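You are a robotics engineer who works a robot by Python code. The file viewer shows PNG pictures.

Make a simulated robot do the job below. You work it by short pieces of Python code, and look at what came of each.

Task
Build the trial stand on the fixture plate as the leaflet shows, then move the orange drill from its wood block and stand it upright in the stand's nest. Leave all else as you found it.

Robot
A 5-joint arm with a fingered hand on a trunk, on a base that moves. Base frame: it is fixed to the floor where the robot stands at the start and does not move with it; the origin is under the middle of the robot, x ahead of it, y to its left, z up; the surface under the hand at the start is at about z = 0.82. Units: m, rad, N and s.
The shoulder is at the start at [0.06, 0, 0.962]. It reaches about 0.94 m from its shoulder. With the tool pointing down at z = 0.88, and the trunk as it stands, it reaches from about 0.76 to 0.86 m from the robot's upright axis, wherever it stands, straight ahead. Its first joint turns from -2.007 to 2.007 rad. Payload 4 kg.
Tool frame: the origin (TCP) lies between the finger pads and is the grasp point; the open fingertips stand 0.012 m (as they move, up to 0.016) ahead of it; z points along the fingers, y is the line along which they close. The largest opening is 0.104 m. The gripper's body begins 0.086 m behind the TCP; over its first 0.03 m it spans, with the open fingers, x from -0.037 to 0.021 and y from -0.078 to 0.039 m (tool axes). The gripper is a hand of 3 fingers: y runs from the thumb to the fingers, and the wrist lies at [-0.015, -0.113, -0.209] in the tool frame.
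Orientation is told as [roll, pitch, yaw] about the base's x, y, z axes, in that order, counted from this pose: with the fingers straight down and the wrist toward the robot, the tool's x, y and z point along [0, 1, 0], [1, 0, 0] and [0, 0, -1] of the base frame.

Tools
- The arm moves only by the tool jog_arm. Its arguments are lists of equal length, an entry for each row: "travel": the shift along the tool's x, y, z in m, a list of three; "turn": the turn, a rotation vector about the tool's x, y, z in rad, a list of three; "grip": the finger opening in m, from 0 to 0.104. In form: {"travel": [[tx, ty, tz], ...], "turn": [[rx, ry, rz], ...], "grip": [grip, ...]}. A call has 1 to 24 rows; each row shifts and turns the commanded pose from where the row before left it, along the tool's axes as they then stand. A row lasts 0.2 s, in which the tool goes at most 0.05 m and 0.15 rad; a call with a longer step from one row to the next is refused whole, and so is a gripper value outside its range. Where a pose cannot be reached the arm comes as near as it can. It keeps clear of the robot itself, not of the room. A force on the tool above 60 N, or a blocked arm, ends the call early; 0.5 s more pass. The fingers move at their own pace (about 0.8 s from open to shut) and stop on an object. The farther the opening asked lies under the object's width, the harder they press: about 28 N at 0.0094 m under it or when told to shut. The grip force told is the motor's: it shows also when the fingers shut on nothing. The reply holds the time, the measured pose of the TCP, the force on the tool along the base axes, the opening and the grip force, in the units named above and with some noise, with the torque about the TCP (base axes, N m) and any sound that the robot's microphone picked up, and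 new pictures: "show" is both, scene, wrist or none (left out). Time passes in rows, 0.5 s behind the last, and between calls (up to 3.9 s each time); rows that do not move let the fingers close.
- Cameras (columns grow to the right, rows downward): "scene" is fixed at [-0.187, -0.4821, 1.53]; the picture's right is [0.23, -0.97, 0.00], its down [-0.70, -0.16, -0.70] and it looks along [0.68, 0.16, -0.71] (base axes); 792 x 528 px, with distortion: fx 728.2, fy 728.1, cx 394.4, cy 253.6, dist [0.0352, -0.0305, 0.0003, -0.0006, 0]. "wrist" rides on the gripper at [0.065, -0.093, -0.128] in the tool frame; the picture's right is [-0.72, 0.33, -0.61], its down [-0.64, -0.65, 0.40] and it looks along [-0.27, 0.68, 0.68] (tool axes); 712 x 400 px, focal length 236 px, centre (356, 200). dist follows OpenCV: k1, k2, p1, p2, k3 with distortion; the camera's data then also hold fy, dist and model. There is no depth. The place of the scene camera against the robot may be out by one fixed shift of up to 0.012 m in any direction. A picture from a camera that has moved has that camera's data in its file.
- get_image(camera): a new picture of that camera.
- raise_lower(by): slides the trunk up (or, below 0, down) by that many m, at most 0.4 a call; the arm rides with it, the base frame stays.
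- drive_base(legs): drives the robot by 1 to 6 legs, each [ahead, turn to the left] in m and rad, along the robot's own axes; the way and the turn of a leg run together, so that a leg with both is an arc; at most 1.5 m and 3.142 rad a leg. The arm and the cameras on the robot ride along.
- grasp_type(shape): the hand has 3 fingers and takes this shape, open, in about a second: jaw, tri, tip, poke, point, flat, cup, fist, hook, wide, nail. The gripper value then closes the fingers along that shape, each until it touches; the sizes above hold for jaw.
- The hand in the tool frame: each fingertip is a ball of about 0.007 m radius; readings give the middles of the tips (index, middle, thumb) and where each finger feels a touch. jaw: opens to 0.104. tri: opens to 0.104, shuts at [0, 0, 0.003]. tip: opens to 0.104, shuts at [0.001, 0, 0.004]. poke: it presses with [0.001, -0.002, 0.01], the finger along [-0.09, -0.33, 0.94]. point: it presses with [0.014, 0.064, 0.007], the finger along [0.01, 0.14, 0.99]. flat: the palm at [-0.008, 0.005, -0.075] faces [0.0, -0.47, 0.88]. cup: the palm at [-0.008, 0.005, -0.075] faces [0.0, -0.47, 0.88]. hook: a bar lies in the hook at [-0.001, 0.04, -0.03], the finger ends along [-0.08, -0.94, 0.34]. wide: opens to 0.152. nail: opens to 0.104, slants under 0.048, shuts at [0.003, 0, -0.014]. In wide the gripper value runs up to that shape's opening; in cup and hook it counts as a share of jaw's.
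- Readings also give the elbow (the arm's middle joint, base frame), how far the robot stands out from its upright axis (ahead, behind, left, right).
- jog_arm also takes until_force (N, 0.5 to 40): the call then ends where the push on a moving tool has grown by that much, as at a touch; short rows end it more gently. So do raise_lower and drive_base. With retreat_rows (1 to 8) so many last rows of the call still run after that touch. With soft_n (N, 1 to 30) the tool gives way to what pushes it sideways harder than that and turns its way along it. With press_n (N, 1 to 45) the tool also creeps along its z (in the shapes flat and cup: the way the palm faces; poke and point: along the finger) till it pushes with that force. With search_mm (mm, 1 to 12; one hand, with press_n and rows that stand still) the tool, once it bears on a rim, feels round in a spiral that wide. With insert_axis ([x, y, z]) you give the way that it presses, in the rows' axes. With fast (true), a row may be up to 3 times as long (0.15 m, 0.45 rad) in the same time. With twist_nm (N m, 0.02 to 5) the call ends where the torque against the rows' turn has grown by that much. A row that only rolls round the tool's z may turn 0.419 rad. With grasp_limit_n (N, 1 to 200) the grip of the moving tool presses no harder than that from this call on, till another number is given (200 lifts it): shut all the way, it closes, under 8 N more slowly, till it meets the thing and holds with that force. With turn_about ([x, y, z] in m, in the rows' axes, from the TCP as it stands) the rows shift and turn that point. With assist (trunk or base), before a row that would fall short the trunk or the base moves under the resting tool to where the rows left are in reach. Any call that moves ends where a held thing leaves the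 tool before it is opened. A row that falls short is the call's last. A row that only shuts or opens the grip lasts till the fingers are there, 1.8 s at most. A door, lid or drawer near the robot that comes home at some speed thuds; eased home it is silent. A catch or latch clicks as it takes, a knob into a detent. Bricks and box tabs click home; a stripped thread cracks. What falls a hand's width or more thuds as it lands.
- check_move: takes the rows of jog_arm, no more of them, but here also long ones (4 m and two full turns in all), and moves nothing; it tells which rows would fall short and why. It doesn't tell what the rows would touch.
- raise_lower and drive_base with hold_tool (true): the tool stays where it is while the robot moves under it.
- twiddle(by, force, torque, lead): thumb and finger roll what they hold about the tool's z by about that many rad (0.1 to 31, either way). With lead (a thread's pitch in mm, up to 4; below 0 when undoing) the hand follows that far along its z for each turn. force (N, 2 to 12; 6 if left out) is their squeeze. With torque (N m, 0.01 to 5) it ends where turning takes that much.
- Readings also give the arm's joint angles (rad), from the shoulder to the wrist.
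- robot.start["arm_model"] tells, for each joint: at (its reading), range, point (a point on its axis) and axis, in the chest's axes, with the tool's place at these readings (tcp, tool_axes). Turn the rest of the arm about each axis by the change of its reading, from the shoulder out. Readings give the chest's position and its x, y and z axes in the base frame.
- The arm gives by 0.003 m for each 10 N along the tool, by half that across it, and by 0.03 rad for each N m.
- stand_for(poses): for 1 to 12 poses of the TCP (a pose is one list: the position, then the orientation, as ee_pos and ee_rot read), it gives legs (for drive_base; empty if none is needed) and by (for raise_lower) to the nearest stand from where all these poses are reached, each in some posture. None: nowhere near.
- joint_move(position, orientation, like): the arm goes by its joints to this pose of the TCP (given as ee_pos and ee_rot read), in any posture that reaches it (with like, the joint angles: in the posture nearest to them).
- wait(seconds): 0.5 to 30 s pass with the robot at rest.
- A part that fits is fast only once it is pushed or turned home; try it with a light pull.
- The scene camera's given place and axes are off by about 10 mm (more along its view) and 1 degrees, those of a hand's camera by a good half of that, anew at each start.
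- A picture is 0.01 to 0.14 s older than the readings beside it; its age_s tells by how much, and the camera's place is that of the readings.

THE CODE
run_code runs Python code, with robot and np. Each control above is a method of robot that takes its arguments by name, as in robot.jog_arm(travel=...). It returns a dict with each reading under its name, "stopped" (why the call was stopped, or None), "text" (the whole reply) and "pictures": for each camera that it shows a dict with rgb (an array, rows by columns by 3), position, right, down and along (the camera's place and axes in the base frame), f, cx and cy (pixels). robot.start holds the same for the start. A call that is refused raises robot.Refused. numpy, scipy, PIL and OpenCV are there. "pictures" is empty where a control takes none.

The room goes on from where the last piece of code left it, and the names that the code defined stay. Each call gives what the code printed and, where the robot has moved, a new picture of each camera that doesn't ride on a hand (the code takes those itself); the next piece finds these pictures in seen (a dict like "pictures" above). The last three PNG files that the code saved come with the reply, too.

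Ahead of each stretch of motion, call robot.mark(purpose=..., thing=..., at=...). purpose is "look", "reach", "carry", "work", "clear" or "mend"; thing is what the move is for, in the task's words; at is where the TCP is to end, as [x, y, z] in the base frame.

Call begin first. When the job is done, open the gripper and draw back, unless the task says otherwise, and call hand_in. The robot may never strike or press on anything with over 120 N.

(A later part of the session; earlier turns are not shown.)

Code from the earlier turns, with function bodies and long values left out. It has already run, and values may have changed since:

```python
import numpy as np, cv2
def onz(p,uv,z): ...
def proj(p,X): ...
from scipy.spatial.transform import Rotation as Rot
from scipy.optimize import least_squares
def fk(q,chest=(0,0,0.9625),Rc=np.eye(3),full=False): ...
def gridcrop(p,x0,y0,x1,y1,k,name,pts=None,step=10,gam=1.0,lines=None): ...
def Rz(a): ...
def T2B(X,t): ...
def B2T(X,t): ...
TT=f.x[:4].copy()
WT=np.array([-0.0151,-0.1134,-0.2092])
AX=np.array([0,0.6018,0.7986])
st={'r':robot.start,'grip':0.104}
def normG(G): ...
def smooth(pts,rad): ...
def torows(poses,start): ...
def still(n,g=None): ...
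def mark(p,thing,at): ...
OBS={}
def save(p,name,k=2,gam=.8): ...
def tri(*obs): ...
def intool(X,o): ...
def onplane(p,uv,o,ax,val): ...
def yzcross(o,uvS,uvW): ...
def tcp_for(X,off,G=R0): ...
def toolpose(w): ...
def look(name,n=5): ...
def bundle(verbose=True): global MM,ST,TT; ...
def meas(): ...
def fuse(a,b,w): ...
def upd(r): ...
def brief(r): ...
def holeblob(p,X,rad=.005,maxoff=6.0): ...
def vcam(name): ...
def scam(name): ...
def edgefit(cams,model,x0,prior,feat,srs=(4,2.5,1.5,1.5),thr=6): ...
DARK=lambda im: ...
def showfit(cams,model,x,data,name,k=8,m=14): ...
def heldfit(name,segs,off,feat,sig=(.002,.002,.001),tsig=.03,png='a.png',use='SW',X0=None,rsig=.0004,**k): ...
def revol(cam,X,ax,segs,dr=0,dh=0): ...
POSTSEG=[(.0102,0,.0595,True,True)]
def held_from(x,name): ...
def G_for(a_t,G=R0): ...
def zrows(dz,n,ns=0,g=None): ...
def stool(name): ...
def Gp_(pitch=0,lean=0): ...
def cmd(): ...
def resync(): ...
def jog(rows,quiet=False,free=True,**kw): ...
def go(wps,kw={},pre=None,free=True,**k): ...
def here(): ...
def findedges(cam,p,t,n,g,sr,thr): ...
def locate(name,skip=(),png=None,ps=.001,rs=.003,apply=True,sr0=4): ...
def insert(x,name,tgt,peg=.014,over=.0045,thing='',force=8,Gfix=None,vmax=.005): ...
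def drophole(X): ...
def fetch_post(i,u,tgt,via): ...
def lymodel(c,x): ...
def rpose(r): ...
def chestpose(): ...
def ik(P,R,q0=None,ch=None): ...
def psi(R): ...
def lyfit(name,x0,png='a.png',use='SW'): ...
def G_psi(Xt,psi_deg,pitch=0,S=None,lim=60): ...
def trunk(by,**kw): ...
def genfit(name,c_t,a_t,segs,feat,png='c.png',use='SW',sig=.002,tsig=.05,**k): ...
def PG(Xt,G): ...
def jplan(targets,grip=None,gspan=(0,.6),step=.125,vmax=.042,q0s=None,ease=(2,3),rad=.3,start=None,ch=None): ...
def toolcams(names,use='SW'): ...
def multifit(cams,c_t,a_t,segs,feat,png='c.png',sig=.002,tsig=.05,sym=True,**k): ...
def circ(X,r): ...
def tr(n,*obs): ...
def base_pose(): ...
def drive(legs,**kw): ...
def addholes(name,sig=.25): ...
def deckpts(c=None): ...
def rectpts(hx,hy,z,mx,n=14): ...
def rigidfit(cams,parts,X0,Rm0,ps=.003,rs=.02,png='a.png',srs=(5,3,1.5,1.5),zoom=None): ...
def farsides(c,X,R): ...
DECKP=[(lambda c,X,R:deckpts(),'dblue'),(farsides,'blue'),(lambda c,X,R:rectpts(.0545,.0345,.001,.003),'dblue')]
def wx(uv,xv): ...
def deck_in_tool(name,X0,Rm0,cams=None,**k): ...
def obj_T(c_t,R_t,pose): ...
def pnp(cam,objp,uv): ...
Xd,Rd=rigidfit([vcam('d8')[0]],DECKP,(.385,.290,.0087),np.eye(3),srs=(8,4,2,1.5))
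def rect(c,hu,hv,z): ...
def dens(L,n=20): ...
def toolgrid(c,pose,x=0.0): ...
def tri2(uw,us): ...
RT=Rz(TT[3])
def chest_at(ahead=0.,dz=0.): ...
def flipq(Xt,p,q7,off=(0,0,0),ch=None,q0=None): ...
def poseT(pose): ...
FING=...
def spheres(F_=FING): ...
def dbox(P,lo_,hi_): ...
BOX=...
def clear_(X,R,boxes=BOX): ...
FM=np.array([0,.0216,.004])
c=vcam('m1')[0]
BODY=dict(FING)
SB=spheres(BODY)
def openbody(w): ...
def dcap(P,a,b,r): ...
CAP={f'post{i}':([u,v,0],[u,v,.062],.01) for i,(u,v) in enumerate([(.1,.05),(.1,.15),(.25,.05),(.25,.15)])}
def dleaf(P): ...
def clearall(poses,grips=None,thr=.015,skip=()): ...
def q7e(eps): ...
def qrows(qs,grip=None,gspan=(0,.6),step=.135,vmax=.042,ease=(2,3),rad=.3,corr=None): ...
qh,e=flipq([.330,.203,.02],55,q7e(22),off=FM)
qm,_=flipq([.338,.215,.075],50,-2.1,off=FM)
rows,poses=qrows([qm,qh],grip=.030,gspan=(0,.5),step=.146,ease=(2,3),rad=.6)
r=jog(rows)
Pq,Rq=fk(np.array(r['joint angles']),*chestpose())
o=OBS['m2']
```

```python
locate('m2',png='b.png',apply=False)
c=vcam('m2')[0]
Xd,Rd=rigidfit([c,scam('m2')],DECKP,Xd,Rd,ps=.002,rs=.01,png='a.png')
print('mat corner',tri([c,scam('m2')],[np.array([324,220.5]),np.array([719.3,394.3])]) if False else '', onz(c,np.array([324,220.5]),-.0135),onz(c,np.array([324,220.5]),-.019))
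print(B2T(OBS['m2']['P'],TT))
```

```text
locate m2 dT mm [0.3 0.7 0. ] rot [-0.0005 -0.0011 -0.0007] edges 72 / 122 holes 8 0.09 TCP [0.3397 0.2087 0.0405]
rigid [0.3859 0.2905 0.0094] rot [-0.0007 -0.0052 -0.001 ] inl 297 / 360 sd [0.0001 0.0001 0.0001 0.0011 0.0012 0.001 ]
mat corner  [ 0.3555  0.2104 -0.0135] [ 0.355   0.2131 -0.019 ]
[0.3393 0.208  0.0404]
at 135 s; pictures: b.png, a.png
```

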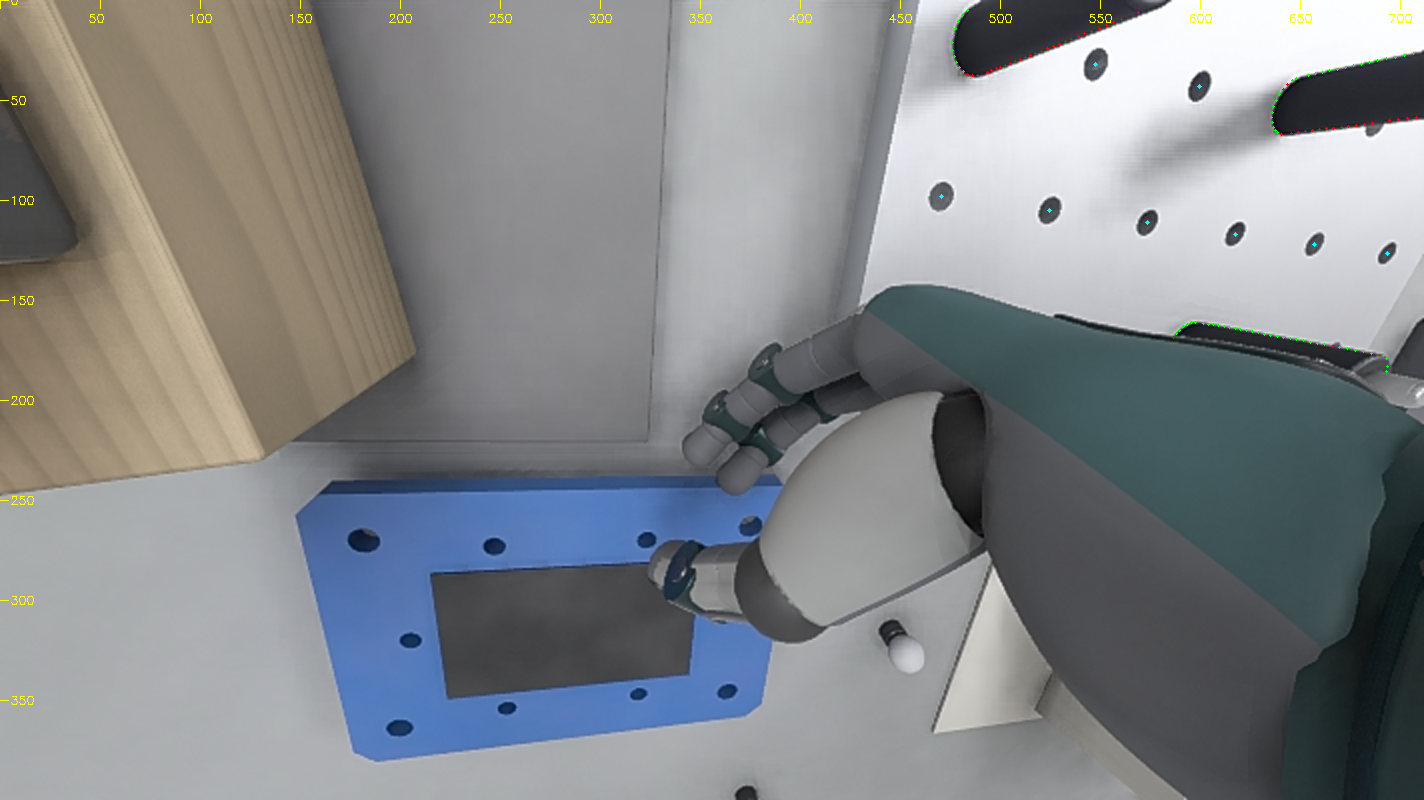

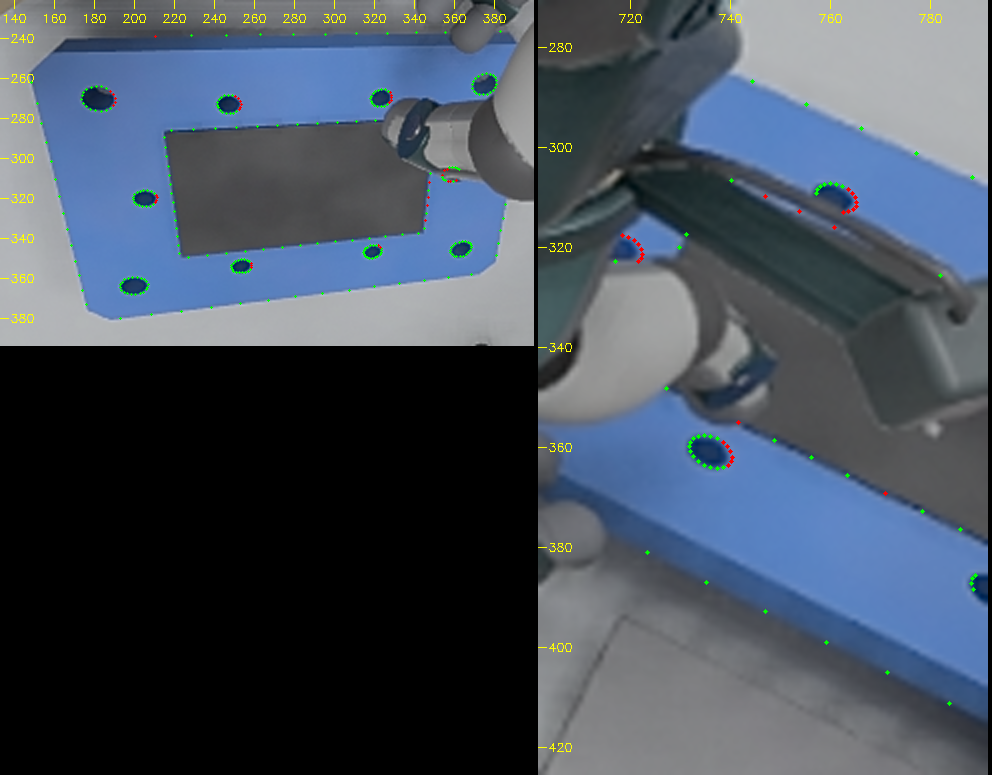

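```python
ft=np.mean([robot.get_image(camera='wrist').get('fingertips',st['r']['fingertips']) for _ in range(1)],0);print(ft)
st['est']=vcam('m2')[1];st['cmd']=(st['est'][0],fuse(cmd(),st['est'],.5)[1])
Pq,Rq=fk(np.array(st['r']['joint angles']),*chestpose());dRc=Rq.T@cmd()[1];print(Rot.from_matrix(dRc).as_rotvec())
def fpose(F_,p,eps,off=FM):
    q,e=flipq(F_,p,q7e(eps),off=off,q0=st['r']['joint angles']);assert e<1e-4;return fk(q,*chestpose())
Fnow=B2T(cmd()[0]+cmd()[1]@FM,TT);print(Fnow)
zf=-.0116
path=[[.3305,.2035,.012],[.331,.2035,.002],[.332,.204,-.006],[.334,.206,-.0102],[.338,.211,zf],[.343,.218,zf],[.348,.225,zf],[.352,.230,zf],[.354,.2325,zf],[.3545,.2335,zf]]
poses=[fpose(f_,55,22) for f_ in path];print(clearall(poses,None,.006))
tr_,tu_=torows(poses,cmd());rows=dict(travel=tr_,turn=tu_,grip=[.030]*len(tr_))
mark('reach','blue deck',B2T(poses[-1][0],TT))
r=jog(rows,until_force=2.5);print(r['text'])
look('m3',3);locate('m3',apply=False);c=vcam('m3')[0]
Xd,Rd=rigidfit([c],DECKP,Xd,Rd,ps=.002,rs=.01,png='a.png');P,R=vcam('m3')[1];print('F',B2T(P+R@FM,TT));save(c,'b.png')
```

```text
[[ 0.0095  0.0233  0.0041]
 [-0.0088  0.0228  0.0038]
 [ 0.     -0.0234  0.0033]]
[ 0.0005 -0.0003 -0.0015]
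[0.3318 0.2028 0.0208]
{'m-deck': (0.9, 9), 'i-table': (2.5, 9), 'm-table': (1.4, 9), 'i-mat': (0.3, 6), 'i-deck': (-0.6, 9)}
t 137.5 stop stopped in row 7: the force on the tool changed by as much as was asked; the commanded pose now lies on the row's line, as far along as the tool got T [0.3474 0.2195 0.0086] tilt [-0.195  0.931] F [0.5, -0.7, 1.9] w 0.0292 0.0
    touch: [-, [-0.0076, 0.0415, -0.003], -]
    stopped in row 7: the force on the tool changed by as much as was asked; the commanded pose now lies on the row's line, as far along as the tool got
    meas-plan [-15.1 -19.7   0.6] [-0.002 -0.001  0.013]
time_s: 137.5
ee_pos: [0.3477, -0.7108, 0.8521]
ee_rot: [-0.194, 0.931, 1.897]
wrist_force: [0.5, -0.7, 1.9]
ft_torque: [0.05, 0.02, 0.01]
gripper_width: 0.0292
grip_force: 0.0
shape: tri
fingertips: [[0.0095, 0.0233, 0.0041], [-0.0084, 0.0213, 0.0036], [0.0, -0.0234, 0.0033]]
touch: [-, [-0.0076, 0.0415, -0.003], -]
joint angles: [1.763, 0.864, 0.0, 1.538, 0.0, 0.424, -2.759]
elbow: [0.0909, -0.4464, 1.3046]
joints allow a turn about the tool's z of: [0.0, 0.0]
trunk travel left (down, up): [-0.625, 0.365]
robot x, y, heading: [-0.1505, -0.3127, 1.041]
stands out: [0.286, 0.286, 0.326, 0.656]
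chest position: [-0.1519, -0.3133, 1.112]
chest axes: [[0.5061, 0.8625, 0.0001], [-0.8625, 0.5061, 0.0], [0.0, -0.0001, 1.0]]
stopped in row 7: the force on the tool changed by as much as was asked; the commanded pose now lies on the row's line, as far along as the tool got
locate m3 dT mm [-0.4  0.7  0.4] rot [-0.0013 -0.0004  0.0008] edges 59 / 71 holes 5 0.08 TCP [0.347  0.2203 0.009 ]
rigid [0.3859 0.291  0.0094] rot [ 0.0007 -0.0023  0.0015] inl 227 / 254 sd [0.0001 0.0001 0.0001 0.0015 0.0012 0.0014]
F [ 0.3392  0.2144 -0.0107]
at 137 s; pictures: scene, a.png, b.png
```

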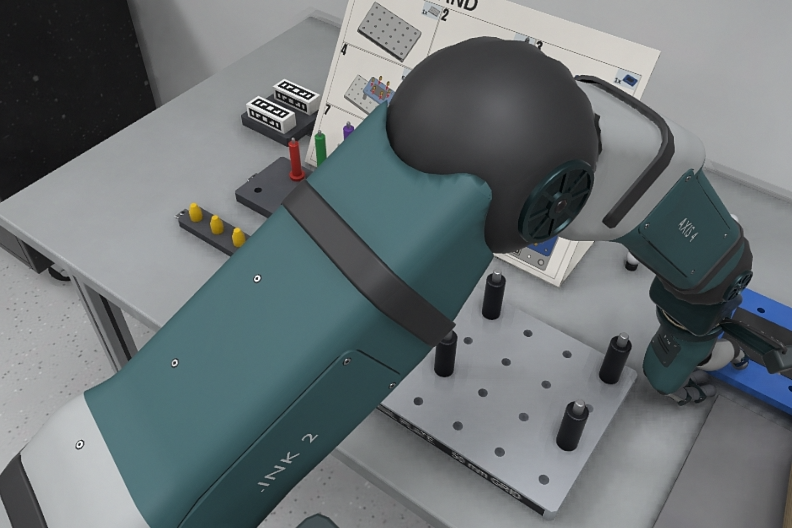

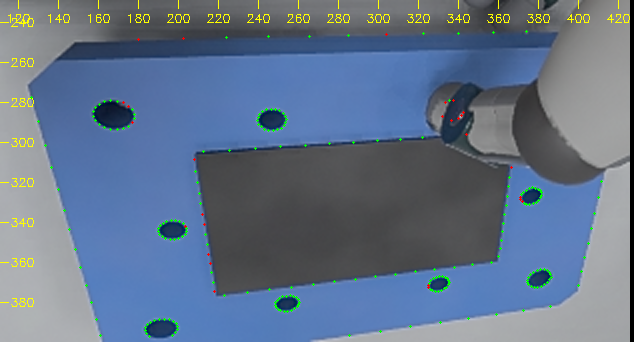

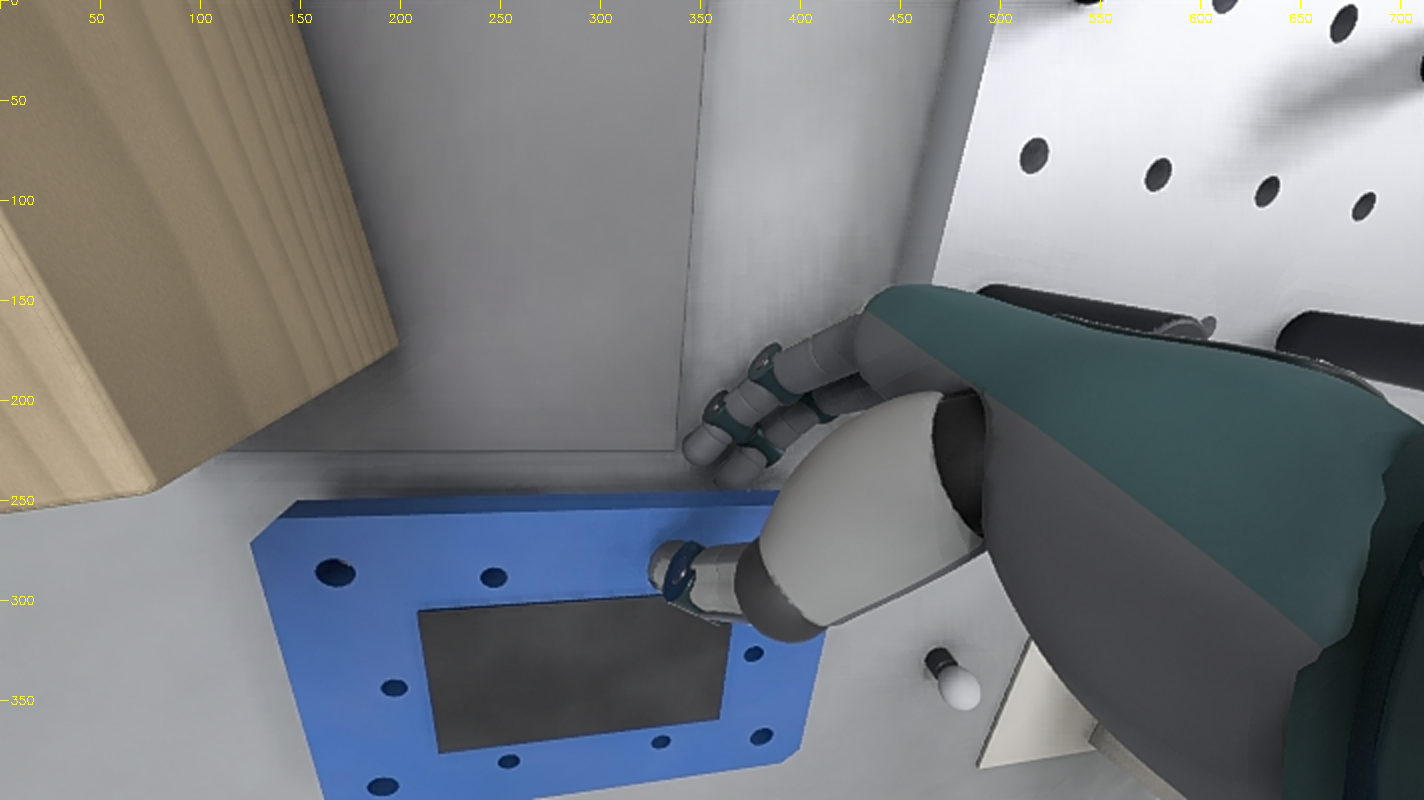

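```python
P,R=vcam('m3')[1]
print('touch',B2T(P+R@np.array([-0.0076,0.0415,-0.003]),TT),[B2T(P+R@np.array(t),TT) for t in st['r']['fingertips']])
st['cmd']=(P-np.array([0,0,.0009]),fuse(cmd(),(P,R),.5)[1])
Fc=B2T(cmd()[0]+cmd()[1]@FM,TT);print(Fc);zf=Fc[2]+.0003
path=[[.3415,.218,zf],[.3445,.223,zf],[.348,.228,zf],[.3515,.232,zf],[.354,.2345,zf],[.355,.2355,zf]]
poses=[fpose(f_,54.5,22) for f_ in path];print(clearall(poses,None,.006))
tr_,tu_=torows(poses,cmd());rows=dict(travel=tr_,turn=tu_,grip=[.030]*len(tr_))
r=jog(rows,until_force=4);print(r['fingertips'],r['ft_torque'])
look('m4',3);locate('m4',apply=False);c=vcam('m4')[0]
Xd,Rd=rigidfit([c],DECKP,Xd,Rd,ps=.003,rs=.02,png='a.png');P,R=vcam('m4')[1];print('F',B2T(P+R@FM,TT),[B2T(P+R@np.array(t),TT) for t in st['r']['fingertips']]);save(c,'b.png')
```

```text
touch [ 0.3212  0.2067 -0.0217] [array([ 0.3457,  0.2078, -0.0132]), array([ 0.3327,  0.2196, -0.0093]), array([0.359 , 0.2317, 0.0258])]
[ 0.3392  0.2144 -0.0116]
{'i-table': (2.8, 0), 'i-mat': (1.7, 1), 'i-deck': (-1.8, 5), 'm-table': (1.8, 5), 'm-deck': (-0.2, 5)}
t 139.3 stop None T [0.3612 0.2397 0.0092] tilt [-0.181  0.912] F [-0.2, 1.4, 3.3] w 0.0298 0.1
    touch: [[0.0175, 0.0301, -0.0107], [-0.0079, 0.0427, -0.0022], -]
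    meas-plan [-1.8 -1.8  0.9] [ 0.008  0.007 -0.005]
[[0.0095, 0.0233, 0.0041], [-0.0089, 0.0232, 0.0041], [0.0, -0.0234, 0.0033]] [0.18, 0.01, -0.02]
locate m4 dT mm [-0.9  0.7 -0.6] rot [0.0003 0.0008 0.0013] edges 50 / 94 holes 4 0.07 TCP [0.3603 0.2404 0.0086]
rigid [0.3853 0.2909 0.0087] rot [-0.0007 -0.0017  0.002 ] inl 228 / 251 sd [0.0001 0.0001 0.0001 0.0012 0.0011 0.0011]
F [ 0.3522  0.2343 -0.0109] [array([ 0.3586,  0.2275, -0.0134]), array([ 0.3448,  0.2395, -0.0113]), array([0.3726, 0.2519, 0.0251])]
at 139 s; pictures: scene, a.png, b.png
```

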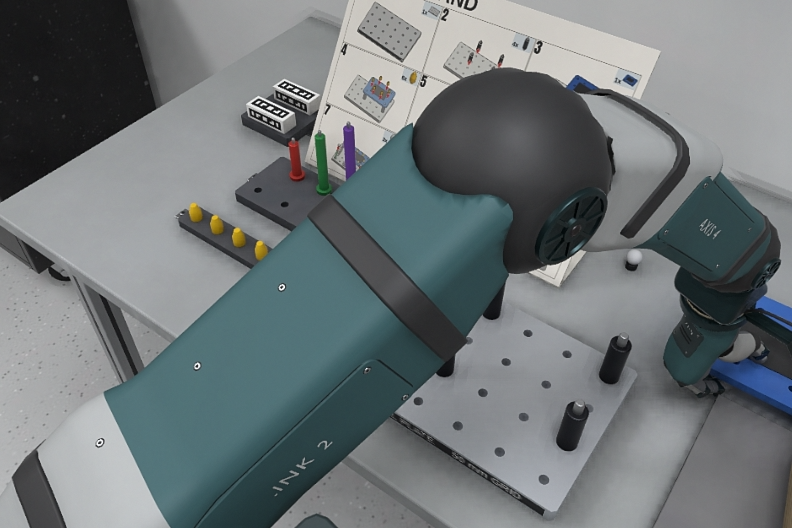

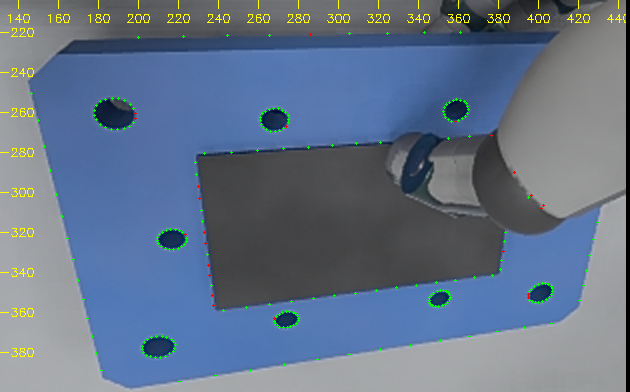

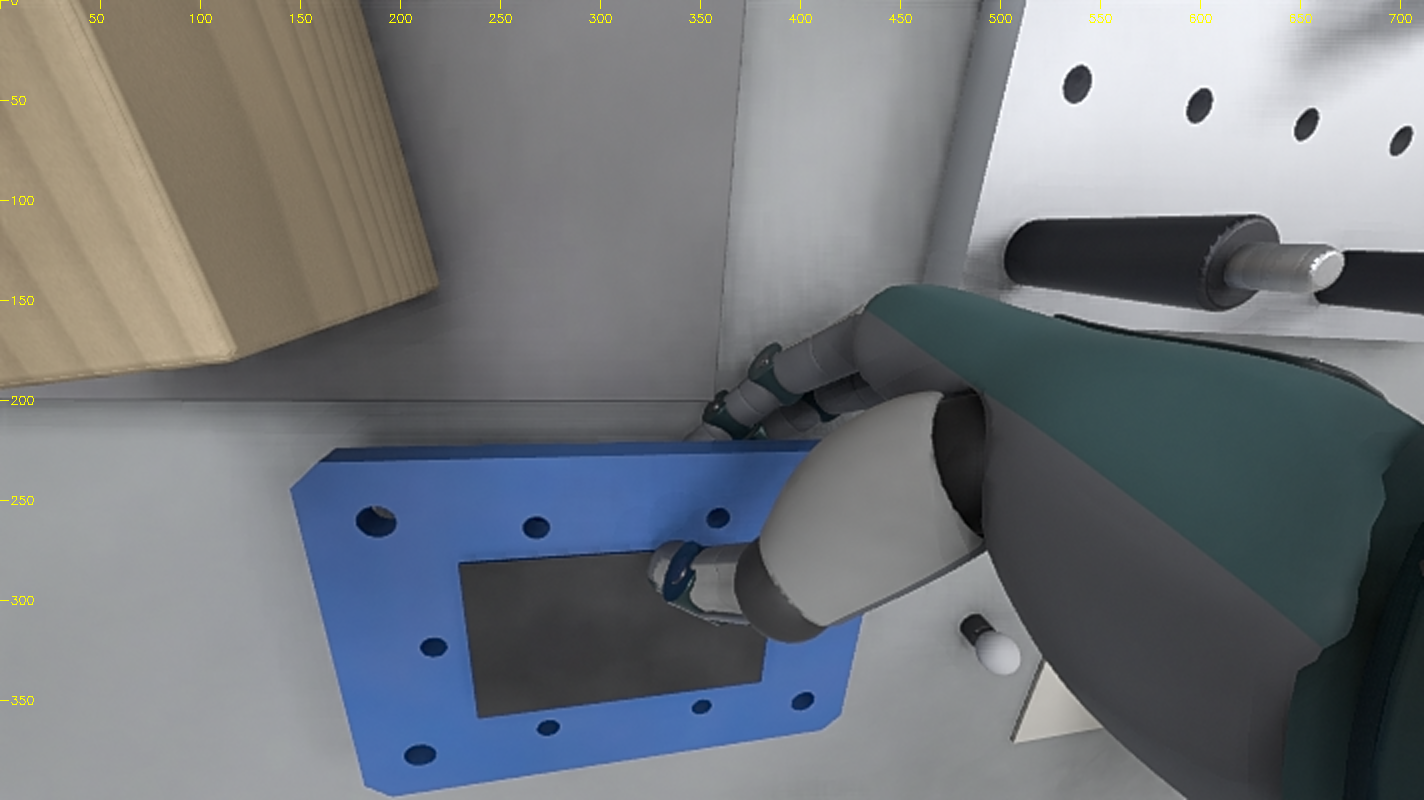

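```python
P,R=vcam('m4')[1]
st['cmd']=(P-np.array([0,0,.0014]),fuse(cmd(),(P,R),.5)[1])
MT=np.array([-.0089,.0232,.0041]);M0=B2T(cmd()[0]+cmd()[1]@MT,TT);print(M0)
poses=[fpose(M0+[-.0003,.0025,.0003],54.5,22,MT),fpose(M0+[-.0005,.005,.0008],55,22,MT)]
s0=.356-(M0[1]+.005)
for s in(.06,.16,.3,.46,.62,.78,.92,1.):
    tau=np.radians(12*s);p=55+18*min(1,s*1.1)**.9;eps=22-12.8*s;sd=s0-.007*(tau+np.radians(p-55))*.8
    v=.356-sd*np.cos(tau)-.007*np.sin(tau);z=-.0023+sd*np.sin(tau)-.007*np.cos(tau)-.0015*(1-s)
    poses.append(fpose([M0[0]+.002*s,v,z],p,eps,MT))
print(clearall(poses,None,.012,skip=('deck',)))
tr_,tu_=torows(poses,cmd());rows=dict(travel=tr_,turn=tu_,grip=[.030]*len(tr_))
rows={k:rows[k]+still(2,0.0)[k] for k in rows}
print(np.linalg.norm(tu_,axis=1).round(3))
mark('reach','blue deck',B2T(poses[-1][0],TT))
r=jog(rows,grasp_limit_n=26,free=False);print(r['fingertips'],r['ft_torque'],r['joint angles'])
look('m5',3);locate('m5',apply=False);c=vcam('m5')[0]
Rg=Rot.from_rotvec([-np.radians(13),0,0]).as_matrix();Xg=np.array([Xd[0],.356,-.0023])+Rg@(Xd-np.array([Xd[0],.356,-.0023]))
save(c,'b.png');Xd1,Rd1=rigidfit([c],DECKP,Xg,Rg,ps=.006,rs=.06,png='a.png',srs=(9,6,3,1.5,1.5))
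```

```text
[ 0.3448  0.2395 -0.0127]
{'i-table': (2.1, 0), 'i-mat': (5.1, 0), 'm-table': (1.0, 0)}
[0.009 0.009 0.03  0.044 0.059 0.065 0.063 0.062 0.051 0.017]
t 144.6 stop None T [0.3614 0.2454 0.0358] tilt [-0.302  1.252] F [-0.1, 0.4, -0.1] w 0.0147 17.9
    mean force: [-0.13, -0.06, -0.03]
    touch: [[0.0077, 0.0153, 0.0029], [-0.0087, 0.0132, 0.0022], [0.0022, 0.005, -0.0005]]
    meas-plan [ 3.3 -0.7 -0. ] [ 0.002  0.002 -0.006]
[[0.0078, 0.0185, 0.0029], [-0.0093, 0.0193, 0.0036], [0.0012, -0.0005, -0.0007]] [0.04, 0.04, -0.02] [1.78, 0.822, 0.0, 1.689, 0.0, 0.005, -2.981]
locate m5 dT mm [-0.3  1.4  0.5] rot [ 0.0007  0.0002 -0.001 ] edges 37 / 42 holes 1 0.08 TCP [0.3611 0.2467 0.0363]
rigid [0.3861 0.2879 0.0223] rot [-0.2261  0.0292 -0.0055] inl 37 / 67 sd [0.0002 0.0003 0.0003 0.0034 0.0052 0.0048]
at 145 s; pictures: scene, b.png, a.png
```

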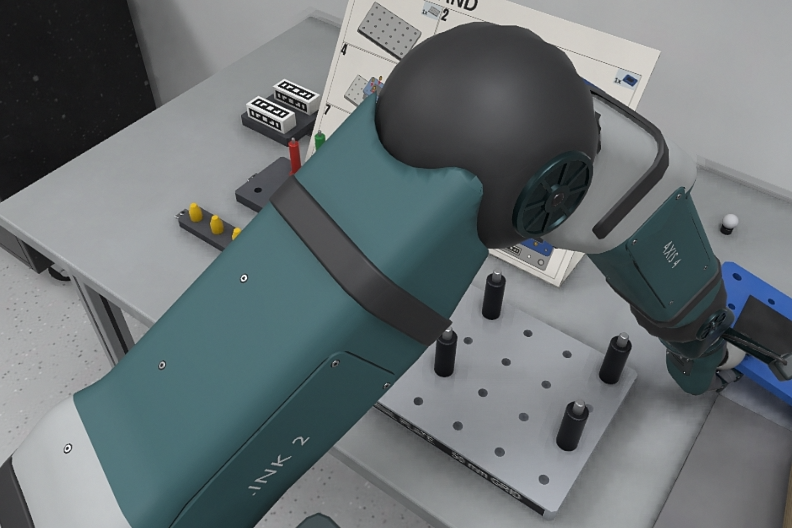

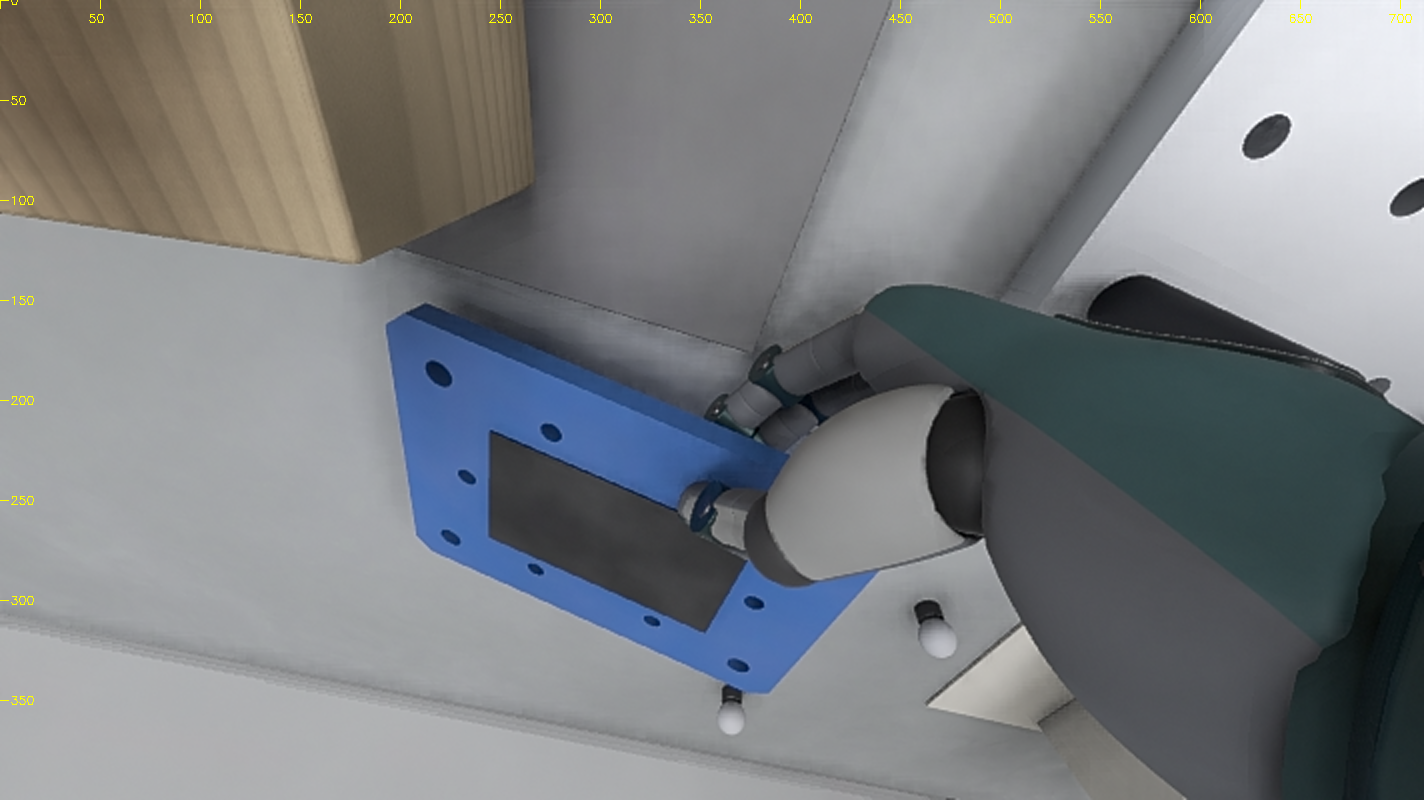

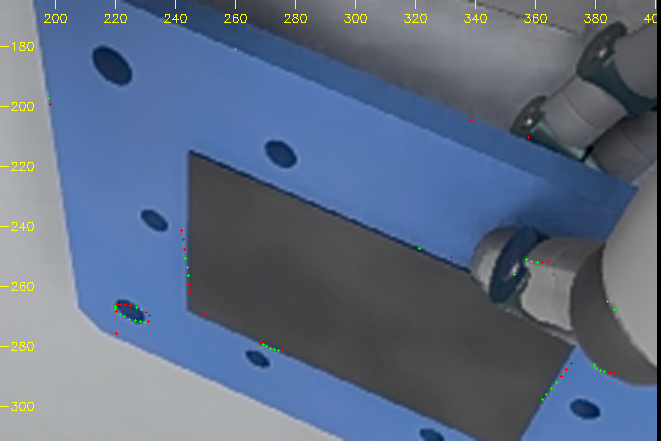

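```python
def deckpnp(c,pts,uv,X0,R0_):
    pts=np.array([[a,b,0] for a,b in pts]);uv=np.array(uv,float)
    f=least_squares(lambda x:(proj(c,X0+x[:3]+pts@(Rot.from_rotvec(x[3:]).as_matrix()@R0_).T)-uv).ravel(),np.zeros(6))
    print('pnp res',np.abs(f.fun).max().round(2));return X0+f.x[:3],Rot.from_rotvec(f.x[3:]).as_matrix()@R0_
Xg,Rg=deckpnp(c,[(.075,-.05),(.03,-.045),(.065,0),(.075,.05),(.03,.045),(-.03,.045),(-.075,.05),(-.065,0)],[(219,186.5),(275.5,216),(233,238),(225,268.5),(267.5,284.5),(326,310.5),(369,332.5),(377,301)],Xg,Rg)
Xd1,Rd1=rigidfit([c],DECKP,Xg,Rg,ps=.006,rs=.06,png='a.png',srs=(3,1.5,1.5))
P,R=vcam('m5')[1]
for t in st['r']['fingertips']: print(Rd1.T@(B2T(P+R@np.array(t),TT)-Xd1))
print([ (Xd1+Rd1@np.array([a,b,-.011])).round(4) for a,b in[(-.095,-.07),(.095,-.07),(.095,.07),(-.095,.07)]])
```

```text
pnp res 0.26
rigid [0.3907 0.293  0.0225] rot [-0.0614  0.2049 -0.0062] inl 248 / 268 sd [0.0001 0.0002 0.0001 0.0014 0.0012 0.0015]
[-0.0233 -0.0511 -0.0136]
[-0.0382 -0.0429 -0.0155]
[-0.0305 -0.0481  0.0053]
[array([0.2955, 0.2236, 0.0354]), array([ 0.4815,  0.2213, -0.0032]), array([ 0.4815,  0.361 , -0.0118]), array([0.2955, 0.3634, 0.0268])]
at 145 s; pictures: a.png
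```

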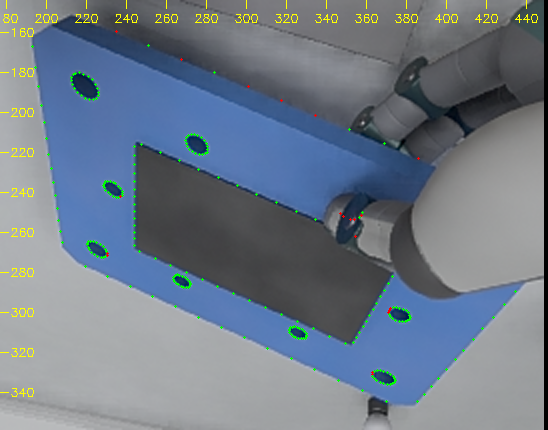

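```python
print(robot.get_image(camera='wrist')['text'])
for nm in ['d2','d3','d4','d5','d6','d7','d8','m2','m3','m4','m5']: r_=OBS[nm]['r'];print(nm,r_['wrist_force'],r_['ft_torque'],r_.get('mean force'))
print(clearall([vcam('m5')[1]],[.015],.03))
```

```text
taken
d2 [-0.7, -0.2, -0.1] [-0.01, 0.0, 0.02] None
d3 [-0.8, 2.0, 5.1] [0.12, 0.32, 0.0] [-0.3, 0.37, 3.15]
d4 [-0.6, 0.7, 1.7] [0.06, 0.19, -0.02] [-0.6, 0.98, 1.78]
d5 [0.4, -0.4, 0.3] [0.0, 0.0, -0.01] [0.24, 0.52, 0.79]
d6 [1.4, 2.4, 8.0] [0.15, 0.36, -0.07] [1.51, 0.41, 4.45]
d7 [1.3, -0.6, 4.4] [0.08, 0.14, 0.0] [1.64, -0.64, 7.34]
d8 [0.7, 0.2, 1.2] [0.02, 0.09, -0.03] None
m2 [-0.3, 0.5, -0.1] [0.02, 0.0, 0.01] None
m3 [0.5, -0.7, 1.9] [0.05, 0.02, 0.01] None
m4 [-0.2, 1.4, 3.3] [0.18, 0.01, -0.02] None
m5 [-0.1, 0.4, -0.1] [0.04, 0.04, -0.02] [-0.13, -0.06, -0.03]
{'i-mat': (23.3, 0), 'i-deck': (1.9, 0), 'm-table': (21.1, 0), 'm-mat': (26.4, 0), 'm-deck': (-8.2, 0), 'm-riser': (28.1, 0)}
at 145 s; pictures: none, as the robot has not moved
```

```python
ct0,Rt0=R.T@(T2B(Xd1,TT)-P),R.T@RT@Rd1;print(ct0,Rot.from_matrix(Rt0).as_rotvec())
st['cmd']=(P,fuse(cmd(),(P,R),.5)[1]);X0=B2T(P,TT);Z3=np.zeros(3)
poses=[fpose(X0+[-.002*s,-.003*s,.036*s],73+19*s,9.2,Z3) for s in(.06,.18,.34,.52,.7,.86,.96,1.)]
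print(clearall(poses,[.015]*8,.02,skip=('deck',)))
tr_,tu_=torows(poses,cmd());rows=dict(travel=tr_,turn=tu_,grip=[0.]*len(tr_));rows={k:rows[k]+still(3,0.0)[k] for k in rows}
mark('carry','blue deck',B2T(poses[-1][0],TT));st['load']=True
r=jog(rows);print(r['fingertips'],r['ft_torque'],r['joint angles'])
look('m6',3);locate('m6',apply=False);c=vcam('m6')[0];save(c,'b.png')
Xg,Rg=obj_T(ct0,Rt0,vcam('m6')[1]);Xd1,Rd1=rigidfit([c],DECKP,Xg,Rg,ps=.01,rs=.1,png='a.png',srs=(9,6,3,1.5,1.5))
```

```text
[ 0.0064 -0.0039  0.0562] [ 1.7077 -0.3605  0.3968]
{}
t 147.5 stop None T [0.3588 0.2432 0.0729] tilt [-1.801  1.437] F [0.3, 0.0, -4.2] w 0.0135 26.0
    mean force: [0.04, 0.1, -3.12]
    touch: [[0.0095, 0.0143, 0.0042], [-0.0084, 0.0139, 0.0044], [0.0013, 0.0022, 0.0005]]
    meas-plan [-0.4 -0.8  1. ] [-0.004 -0.001 -0.   ]
[[0.0087, 0.0182, 0.0035], [-0.0085, 0.0185, 0.0028], [0.0004, -0.0006, 0.0008]] [0.16, 0.11, 0.02] [1.778, 0.792, 0.0, 1.878, 0.0, -0.492, -2.983]
locate m6 dT mm [-0.1  0.5 -0. ] rot [ 0.0001 -0.0001 -0.0006] edges 29 / 34 holes 0  TCP [0.3587 0.2437 0.0729]
rigid [0.3896 0.2885 0.0782] rot [0.2441 0.1037 0.043 ] inl 18 / 25 sd [0.0003 0.0004 0.0004 0.011  0.0047 0.005 ]
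at 148 s; pictures: scene, b.png, a.png
```

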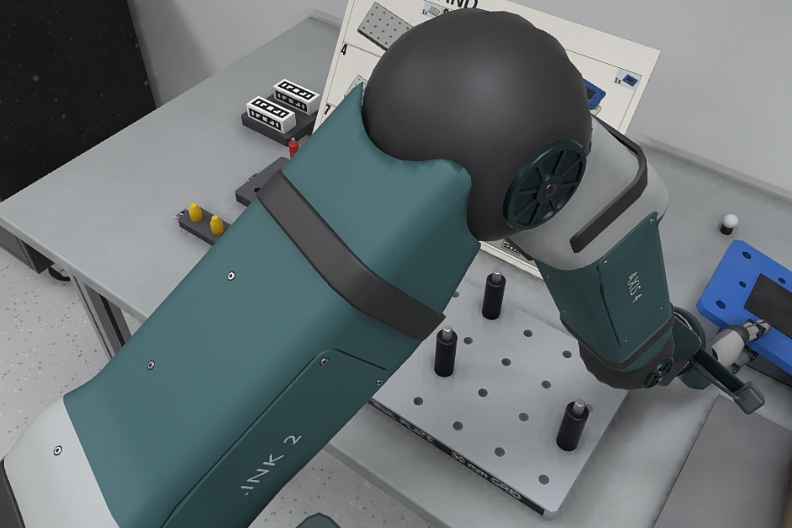

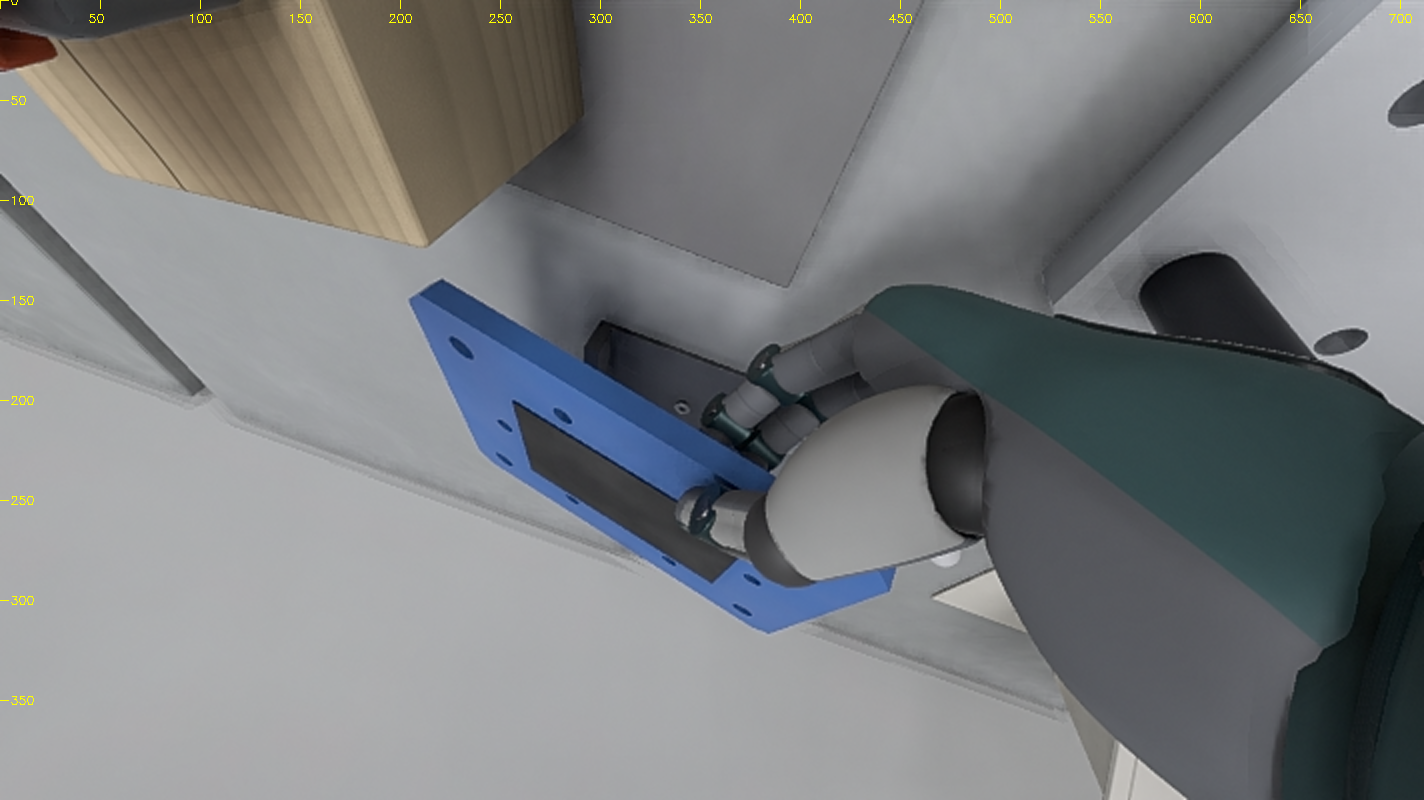

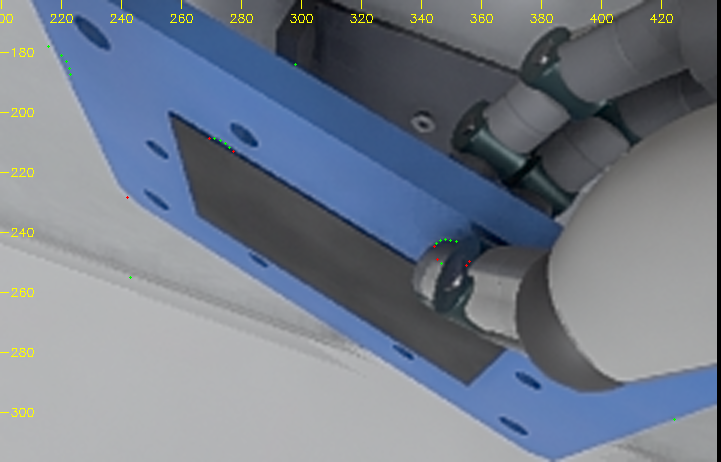

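```python
HP=[(.075,-.05),(.03,-.045),(.065,0),(.075,.05),(.03,.045),(-.03,.045),(-.075,.05),(-.065,0)]
Xg,Rg=deckpnp(c,HP,[(230.5,173.5),(281,207.5),(252,212.5),(252,229.5),(286,249),(334,280),(371,305),(376,289.5)],Xg,Rot.from_rotvec([-.3,.3,0]).as_matrix())
Xd1,Rd1=rigidfit([c,scam('m6')],DECKP,Xg,Rg,ps=.006,rs=.06,png='a.png',srs=(3,1.5,1.5))
P,R=vcam('m6')[1]
def deckinfo(X,Rd_,pose):
    P,R=pose
    print('tips in deck',[ (Rd_.T@(B2T(P+R@np.array(t),TT)-X)).round(4) for t in st['r']['fingertips']])
    print('under corners',[ (X+Rd_@np.array([a,b,-.011])).round(4) for a,b in[(-.095,-.07),(.095,-.07),(.095,.07),(-.095,.07)]])
    ct,Rt=R.T@(T2B(X,TT)-P),R.T@RT@Rd_;n=Rt[:,2];print('normal in tool',n.round(3),'droop',np.degrees(np.arctan2(n[2],-n[1])).round(1),'lat',np.degrees(np.arcsin(n[0])).round(1),'centre in tool',ct.round(4),'normal T',Rd_[:,2].round(3));return ct,Rt
ct1,Rt1=deckinfo(Xd1,Rd1,(P,R))
```

```text
pnp res 0.47
rigid [0.3888 0.2934 0.0583] rot [-0.0956  0.2204  0.0007] inl 361 / 413 sd [0.0001 0.0001 0.0001 0.0009 0.0007 0.0011]
tips in deck [array([-0.0206, -0.0477, -0.0139]), array([-0.0365, -0.0412, -0.0148]), array([-0.0314, -0.05  ,  0.0037])]
under corners [array([0.2945, 0.2236, 0.075 ]), array([0.4799, 0.2217, 0.0335]), array([0.4783, 0.3611, 0.0203]), array([0.2929, 0.3629, 0.0617])]
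normal in tool [ 0.03  -0.978  0.208] droop 12.0 lat 1.7 centre in tool [0.0082 0.0154 0.0572] normal T [0.218 0.095 0.971]
at 148 s; pictures: a.png
```

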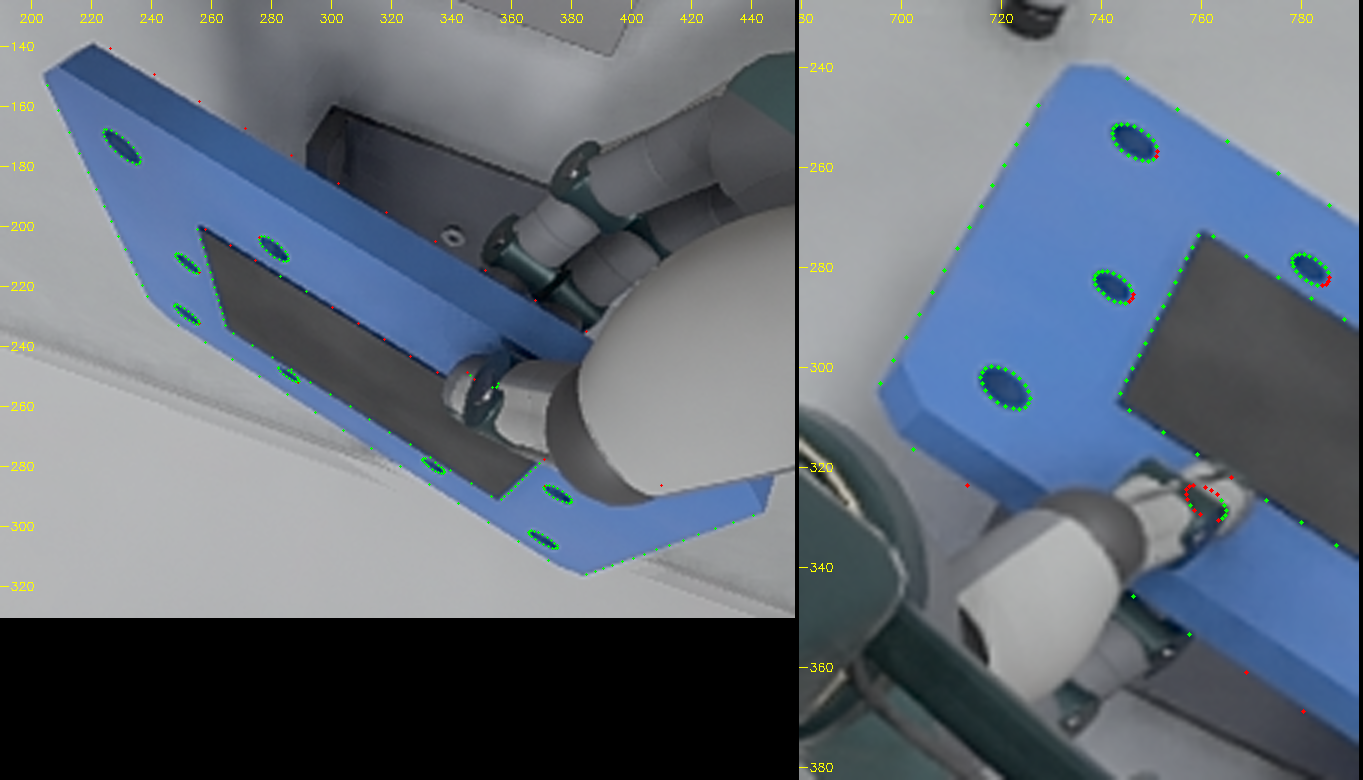

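```python
print(POSTSEG)
DT=.010
def chest_drive(ahead,turn,dz=0,ch=None):
    c,Rc=chestpose() if ch is None else ch
    d=np.array([ahead,0,0]) if abs(turn)<1e-6 else ahead/turn*np.array([np.sin(turn),1-np.cos(turn),0])
    return c+Rc@d+np.array([0,0,dz]),Rc@Rz(turn)
def deckpts(pose,ct,Rt,pts):
    X,R_=obj_T(ct,Rt,pose);return X+np.array(pts)@R_.T
HOL=np.array([[.075,-.05,-DT],[.075,.05,-DT],[-.075,-.05,-DT],[-.075,.05,-DT]])
def solve_place(ct,Rt,z,turn=0,dz=0,ahead=None,eps=8.8,dfar=0.):
    def mk(x):
        ch=chest_drive(x[4] if ahead is None else ahead,turn,dz);q=np.array([x[0],x[1],0,x[2],0,x[3],q7e(eps)]);return q,ch
    def res(x):
        q,ch=mk(x);h=deckpts(fk(q,*ch),ct,Rt,HOL);return np.r_[h[0]-[.25,.05,z],h[1]-[.25,.15,z+dfar],1e-6*x[4]]
    f=least_squares(res,[1.85,.6,2.3,-.8,.15]);q,ch=mk(f.x);return q,ch,f.x[4],f.fun
for turn in(0,-.06):
  for z in(.06,.085,.105):
    q,ch,ah,e=solve_place(ct1,Rt1,z,turn,.11);pose=fk(q,*ch)
    print(turn,z,q.round(3),'ahead',ah.round(4),'p',(37+np.degrees(np.pi-q[1]-q[3]-q[5])).round(1),'TCP',B2T(pose[0],TT),'sh',B2T(ch[0]+.06*ch[1][:,0],TT),np.abs(e).max().round(5));
print(deckpts(pose,ct1,Rt1,HOL))
```

```text
[(0.0102, 0, 0.0595, True, True)]
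0 0.06 [ 1.791  1.017  0.     2.453  0.    -1.393 -2.988] ahead 0.1438 p 98.0 TCP [0.1471 0.0495 0.092 ] sh [-0.0289 -0.3661  0.3787] 0.0
0 0.085 [ 1.791  0.924  0.     2.503  0.    -1.35  -2.988] ahead 0.1438 p 98.0 TCP [0.1471 0.0495 0.117 ] sh [-0.0289 -0.3661  0.3787] 0.0
0 0.105 [ 1.791  0.845  0.     2.54   0.    -1.309 -2.988] ahead 0.1438 p 98.0 TCP [0.1471 0.0495 0.137 ] sh [-0.0289 -0.3661  0.3787] 0.0
-0.06 0.06 [ 1.731  1.024  0.     2.472  0.    -1.419 -2.988] ahead 0.1422 p 98.0 TCP [0.1471 0.0495 0.092 ] sh [-0.0261 -0.3586  0.3787] 0.0
-0.06 0.085 [ 1.731  0.93   0.     2.523  0.    -1.376 -2.988] ahead 0.1422 p 98.0 TCP [0.1471 0.0495 0.117 ] sh [-0.0261 -0.3586  0.3787] 0.0
-0.06 0.105 [ 1.731  0.85   0.     2.561  0.    -1.335 -2.988] ahead 0.1422 p 98.0 TCP [0.1471 0.0495 0.137 ] sh [-0.0261 -0.3586  0.3787] 0.0
[[0.25   0.05   0.105 ]
 [0.25   0.15   0.105 ]
 [0.1024 0.05   0.132 ]
 [0.1024 0.15   0.132 ]]
at 148 s; pictures: none, as the robot has not moved
```

```python
DP=np.array([[a,b,z] for a in np.linspace(-.095,.095,20) for b in np.linspace(-.07,.07,15) for z in(0,-DT)])
def cleardeck(poses,ct,Rt,thr=.03,skip=('deck',)):
    o={}
    for n,pose in enumerate(poses):
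        W_=deckpts(pose,ct,Rt,DP)
        ds={b:dbox(W_,*v) for b,v in BOX.items()};ds.update({b:dcap(W_,*v) for b,v in CAP.items()});ds['leaf']=dleaf(W_)
        for b,d in ds.items():
            if b not in skip and d.min()<thr and d.min()*1000<o.get(b,(99,))[0]:o[b]=(float(round(d.min()*1000,1)),n)
    return o
def tri_(cs,us):
    f=least_squares(lambda x:np.concatenate([proj(c,x)-np.array(u) for c,u in zip(cs,us)]),[.25,.15,.07]);return f.x,np.abs(f.fun).max()
gridcrop(vcam('m4')[0],590,100,690,165,8,'a.png',pts=proj(vcam('m4')[0],np.array([[.25,.15,z] for z in(.06,.07,.072,.074,.076)]+[[.25,.15+d,.068] for d in(-.005,.005)])))
qH,chH,ah,e=solve_place(ct1,Rt1,.106,0,.13);print(qH,ah)
chU=chest_drive(0,0,.13);qn=np.array(st['r']['joint angles'])
ps1=[fk(qn,*chest_drive(0,0,z)) for z in np.linspace(0,.13,8)]
qm,_=flipq([.322,.15,.19],96,q7e(9),ch=chU,q0=qn)
ps2=[fk(a*(1-s)+b*s,*chU) for a,b in((qn,qm),(qm,qH)) for s in np.linspace(0,1,8)]
ps3=[fk(qH,*chest_drive(a,0,.13)) for a in np.linspace(0,ah,12)]
for ps in(ps1,ps2,ps3): print(clearall(ps,[.015]*len(ps),.035,skip=('deck',)),cleardeck(ps,ct1,Rt1,.04))
print(qm,[B2T(p,TT) for p in fk(qH,*chU,full=True)[2]])
```

```text
[ 1.7913  0.9197  0.      2.505   0.     -1.3482 -2.988 ] 0.1437845422671704
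{} {'riser': (33.6, 0), 'block': (30.8, 2)}
{'m-post2': (25.7, 14)} {'dbody': (35.8, 3), 'batt': (16.0, 9)}
{'m-post2': (28.5, 1), 'm-post0': (23.4, 11)} {'post2': (33.3, 11), 'post3': (33.3, 11)}
[ 1.7715  0.7338  0.      2.226   0.     -0.848  -2.9845] [array([ 0.1136, -0.3854,  0.2987]), array([ 0.1136, -0.3854,  0.3987]), array([ 0.1417, -0.3095,  0.4604]), array([ 0.2154, -0.1111,  0.5746]), array([ 0.2169, -0.1072,  0.4551]), array([ 0.1933, -0.1705,  0.2236]), array([ 0.2146, -0.1131,  0.1896])]
at 148 s; pictures: a.png
```

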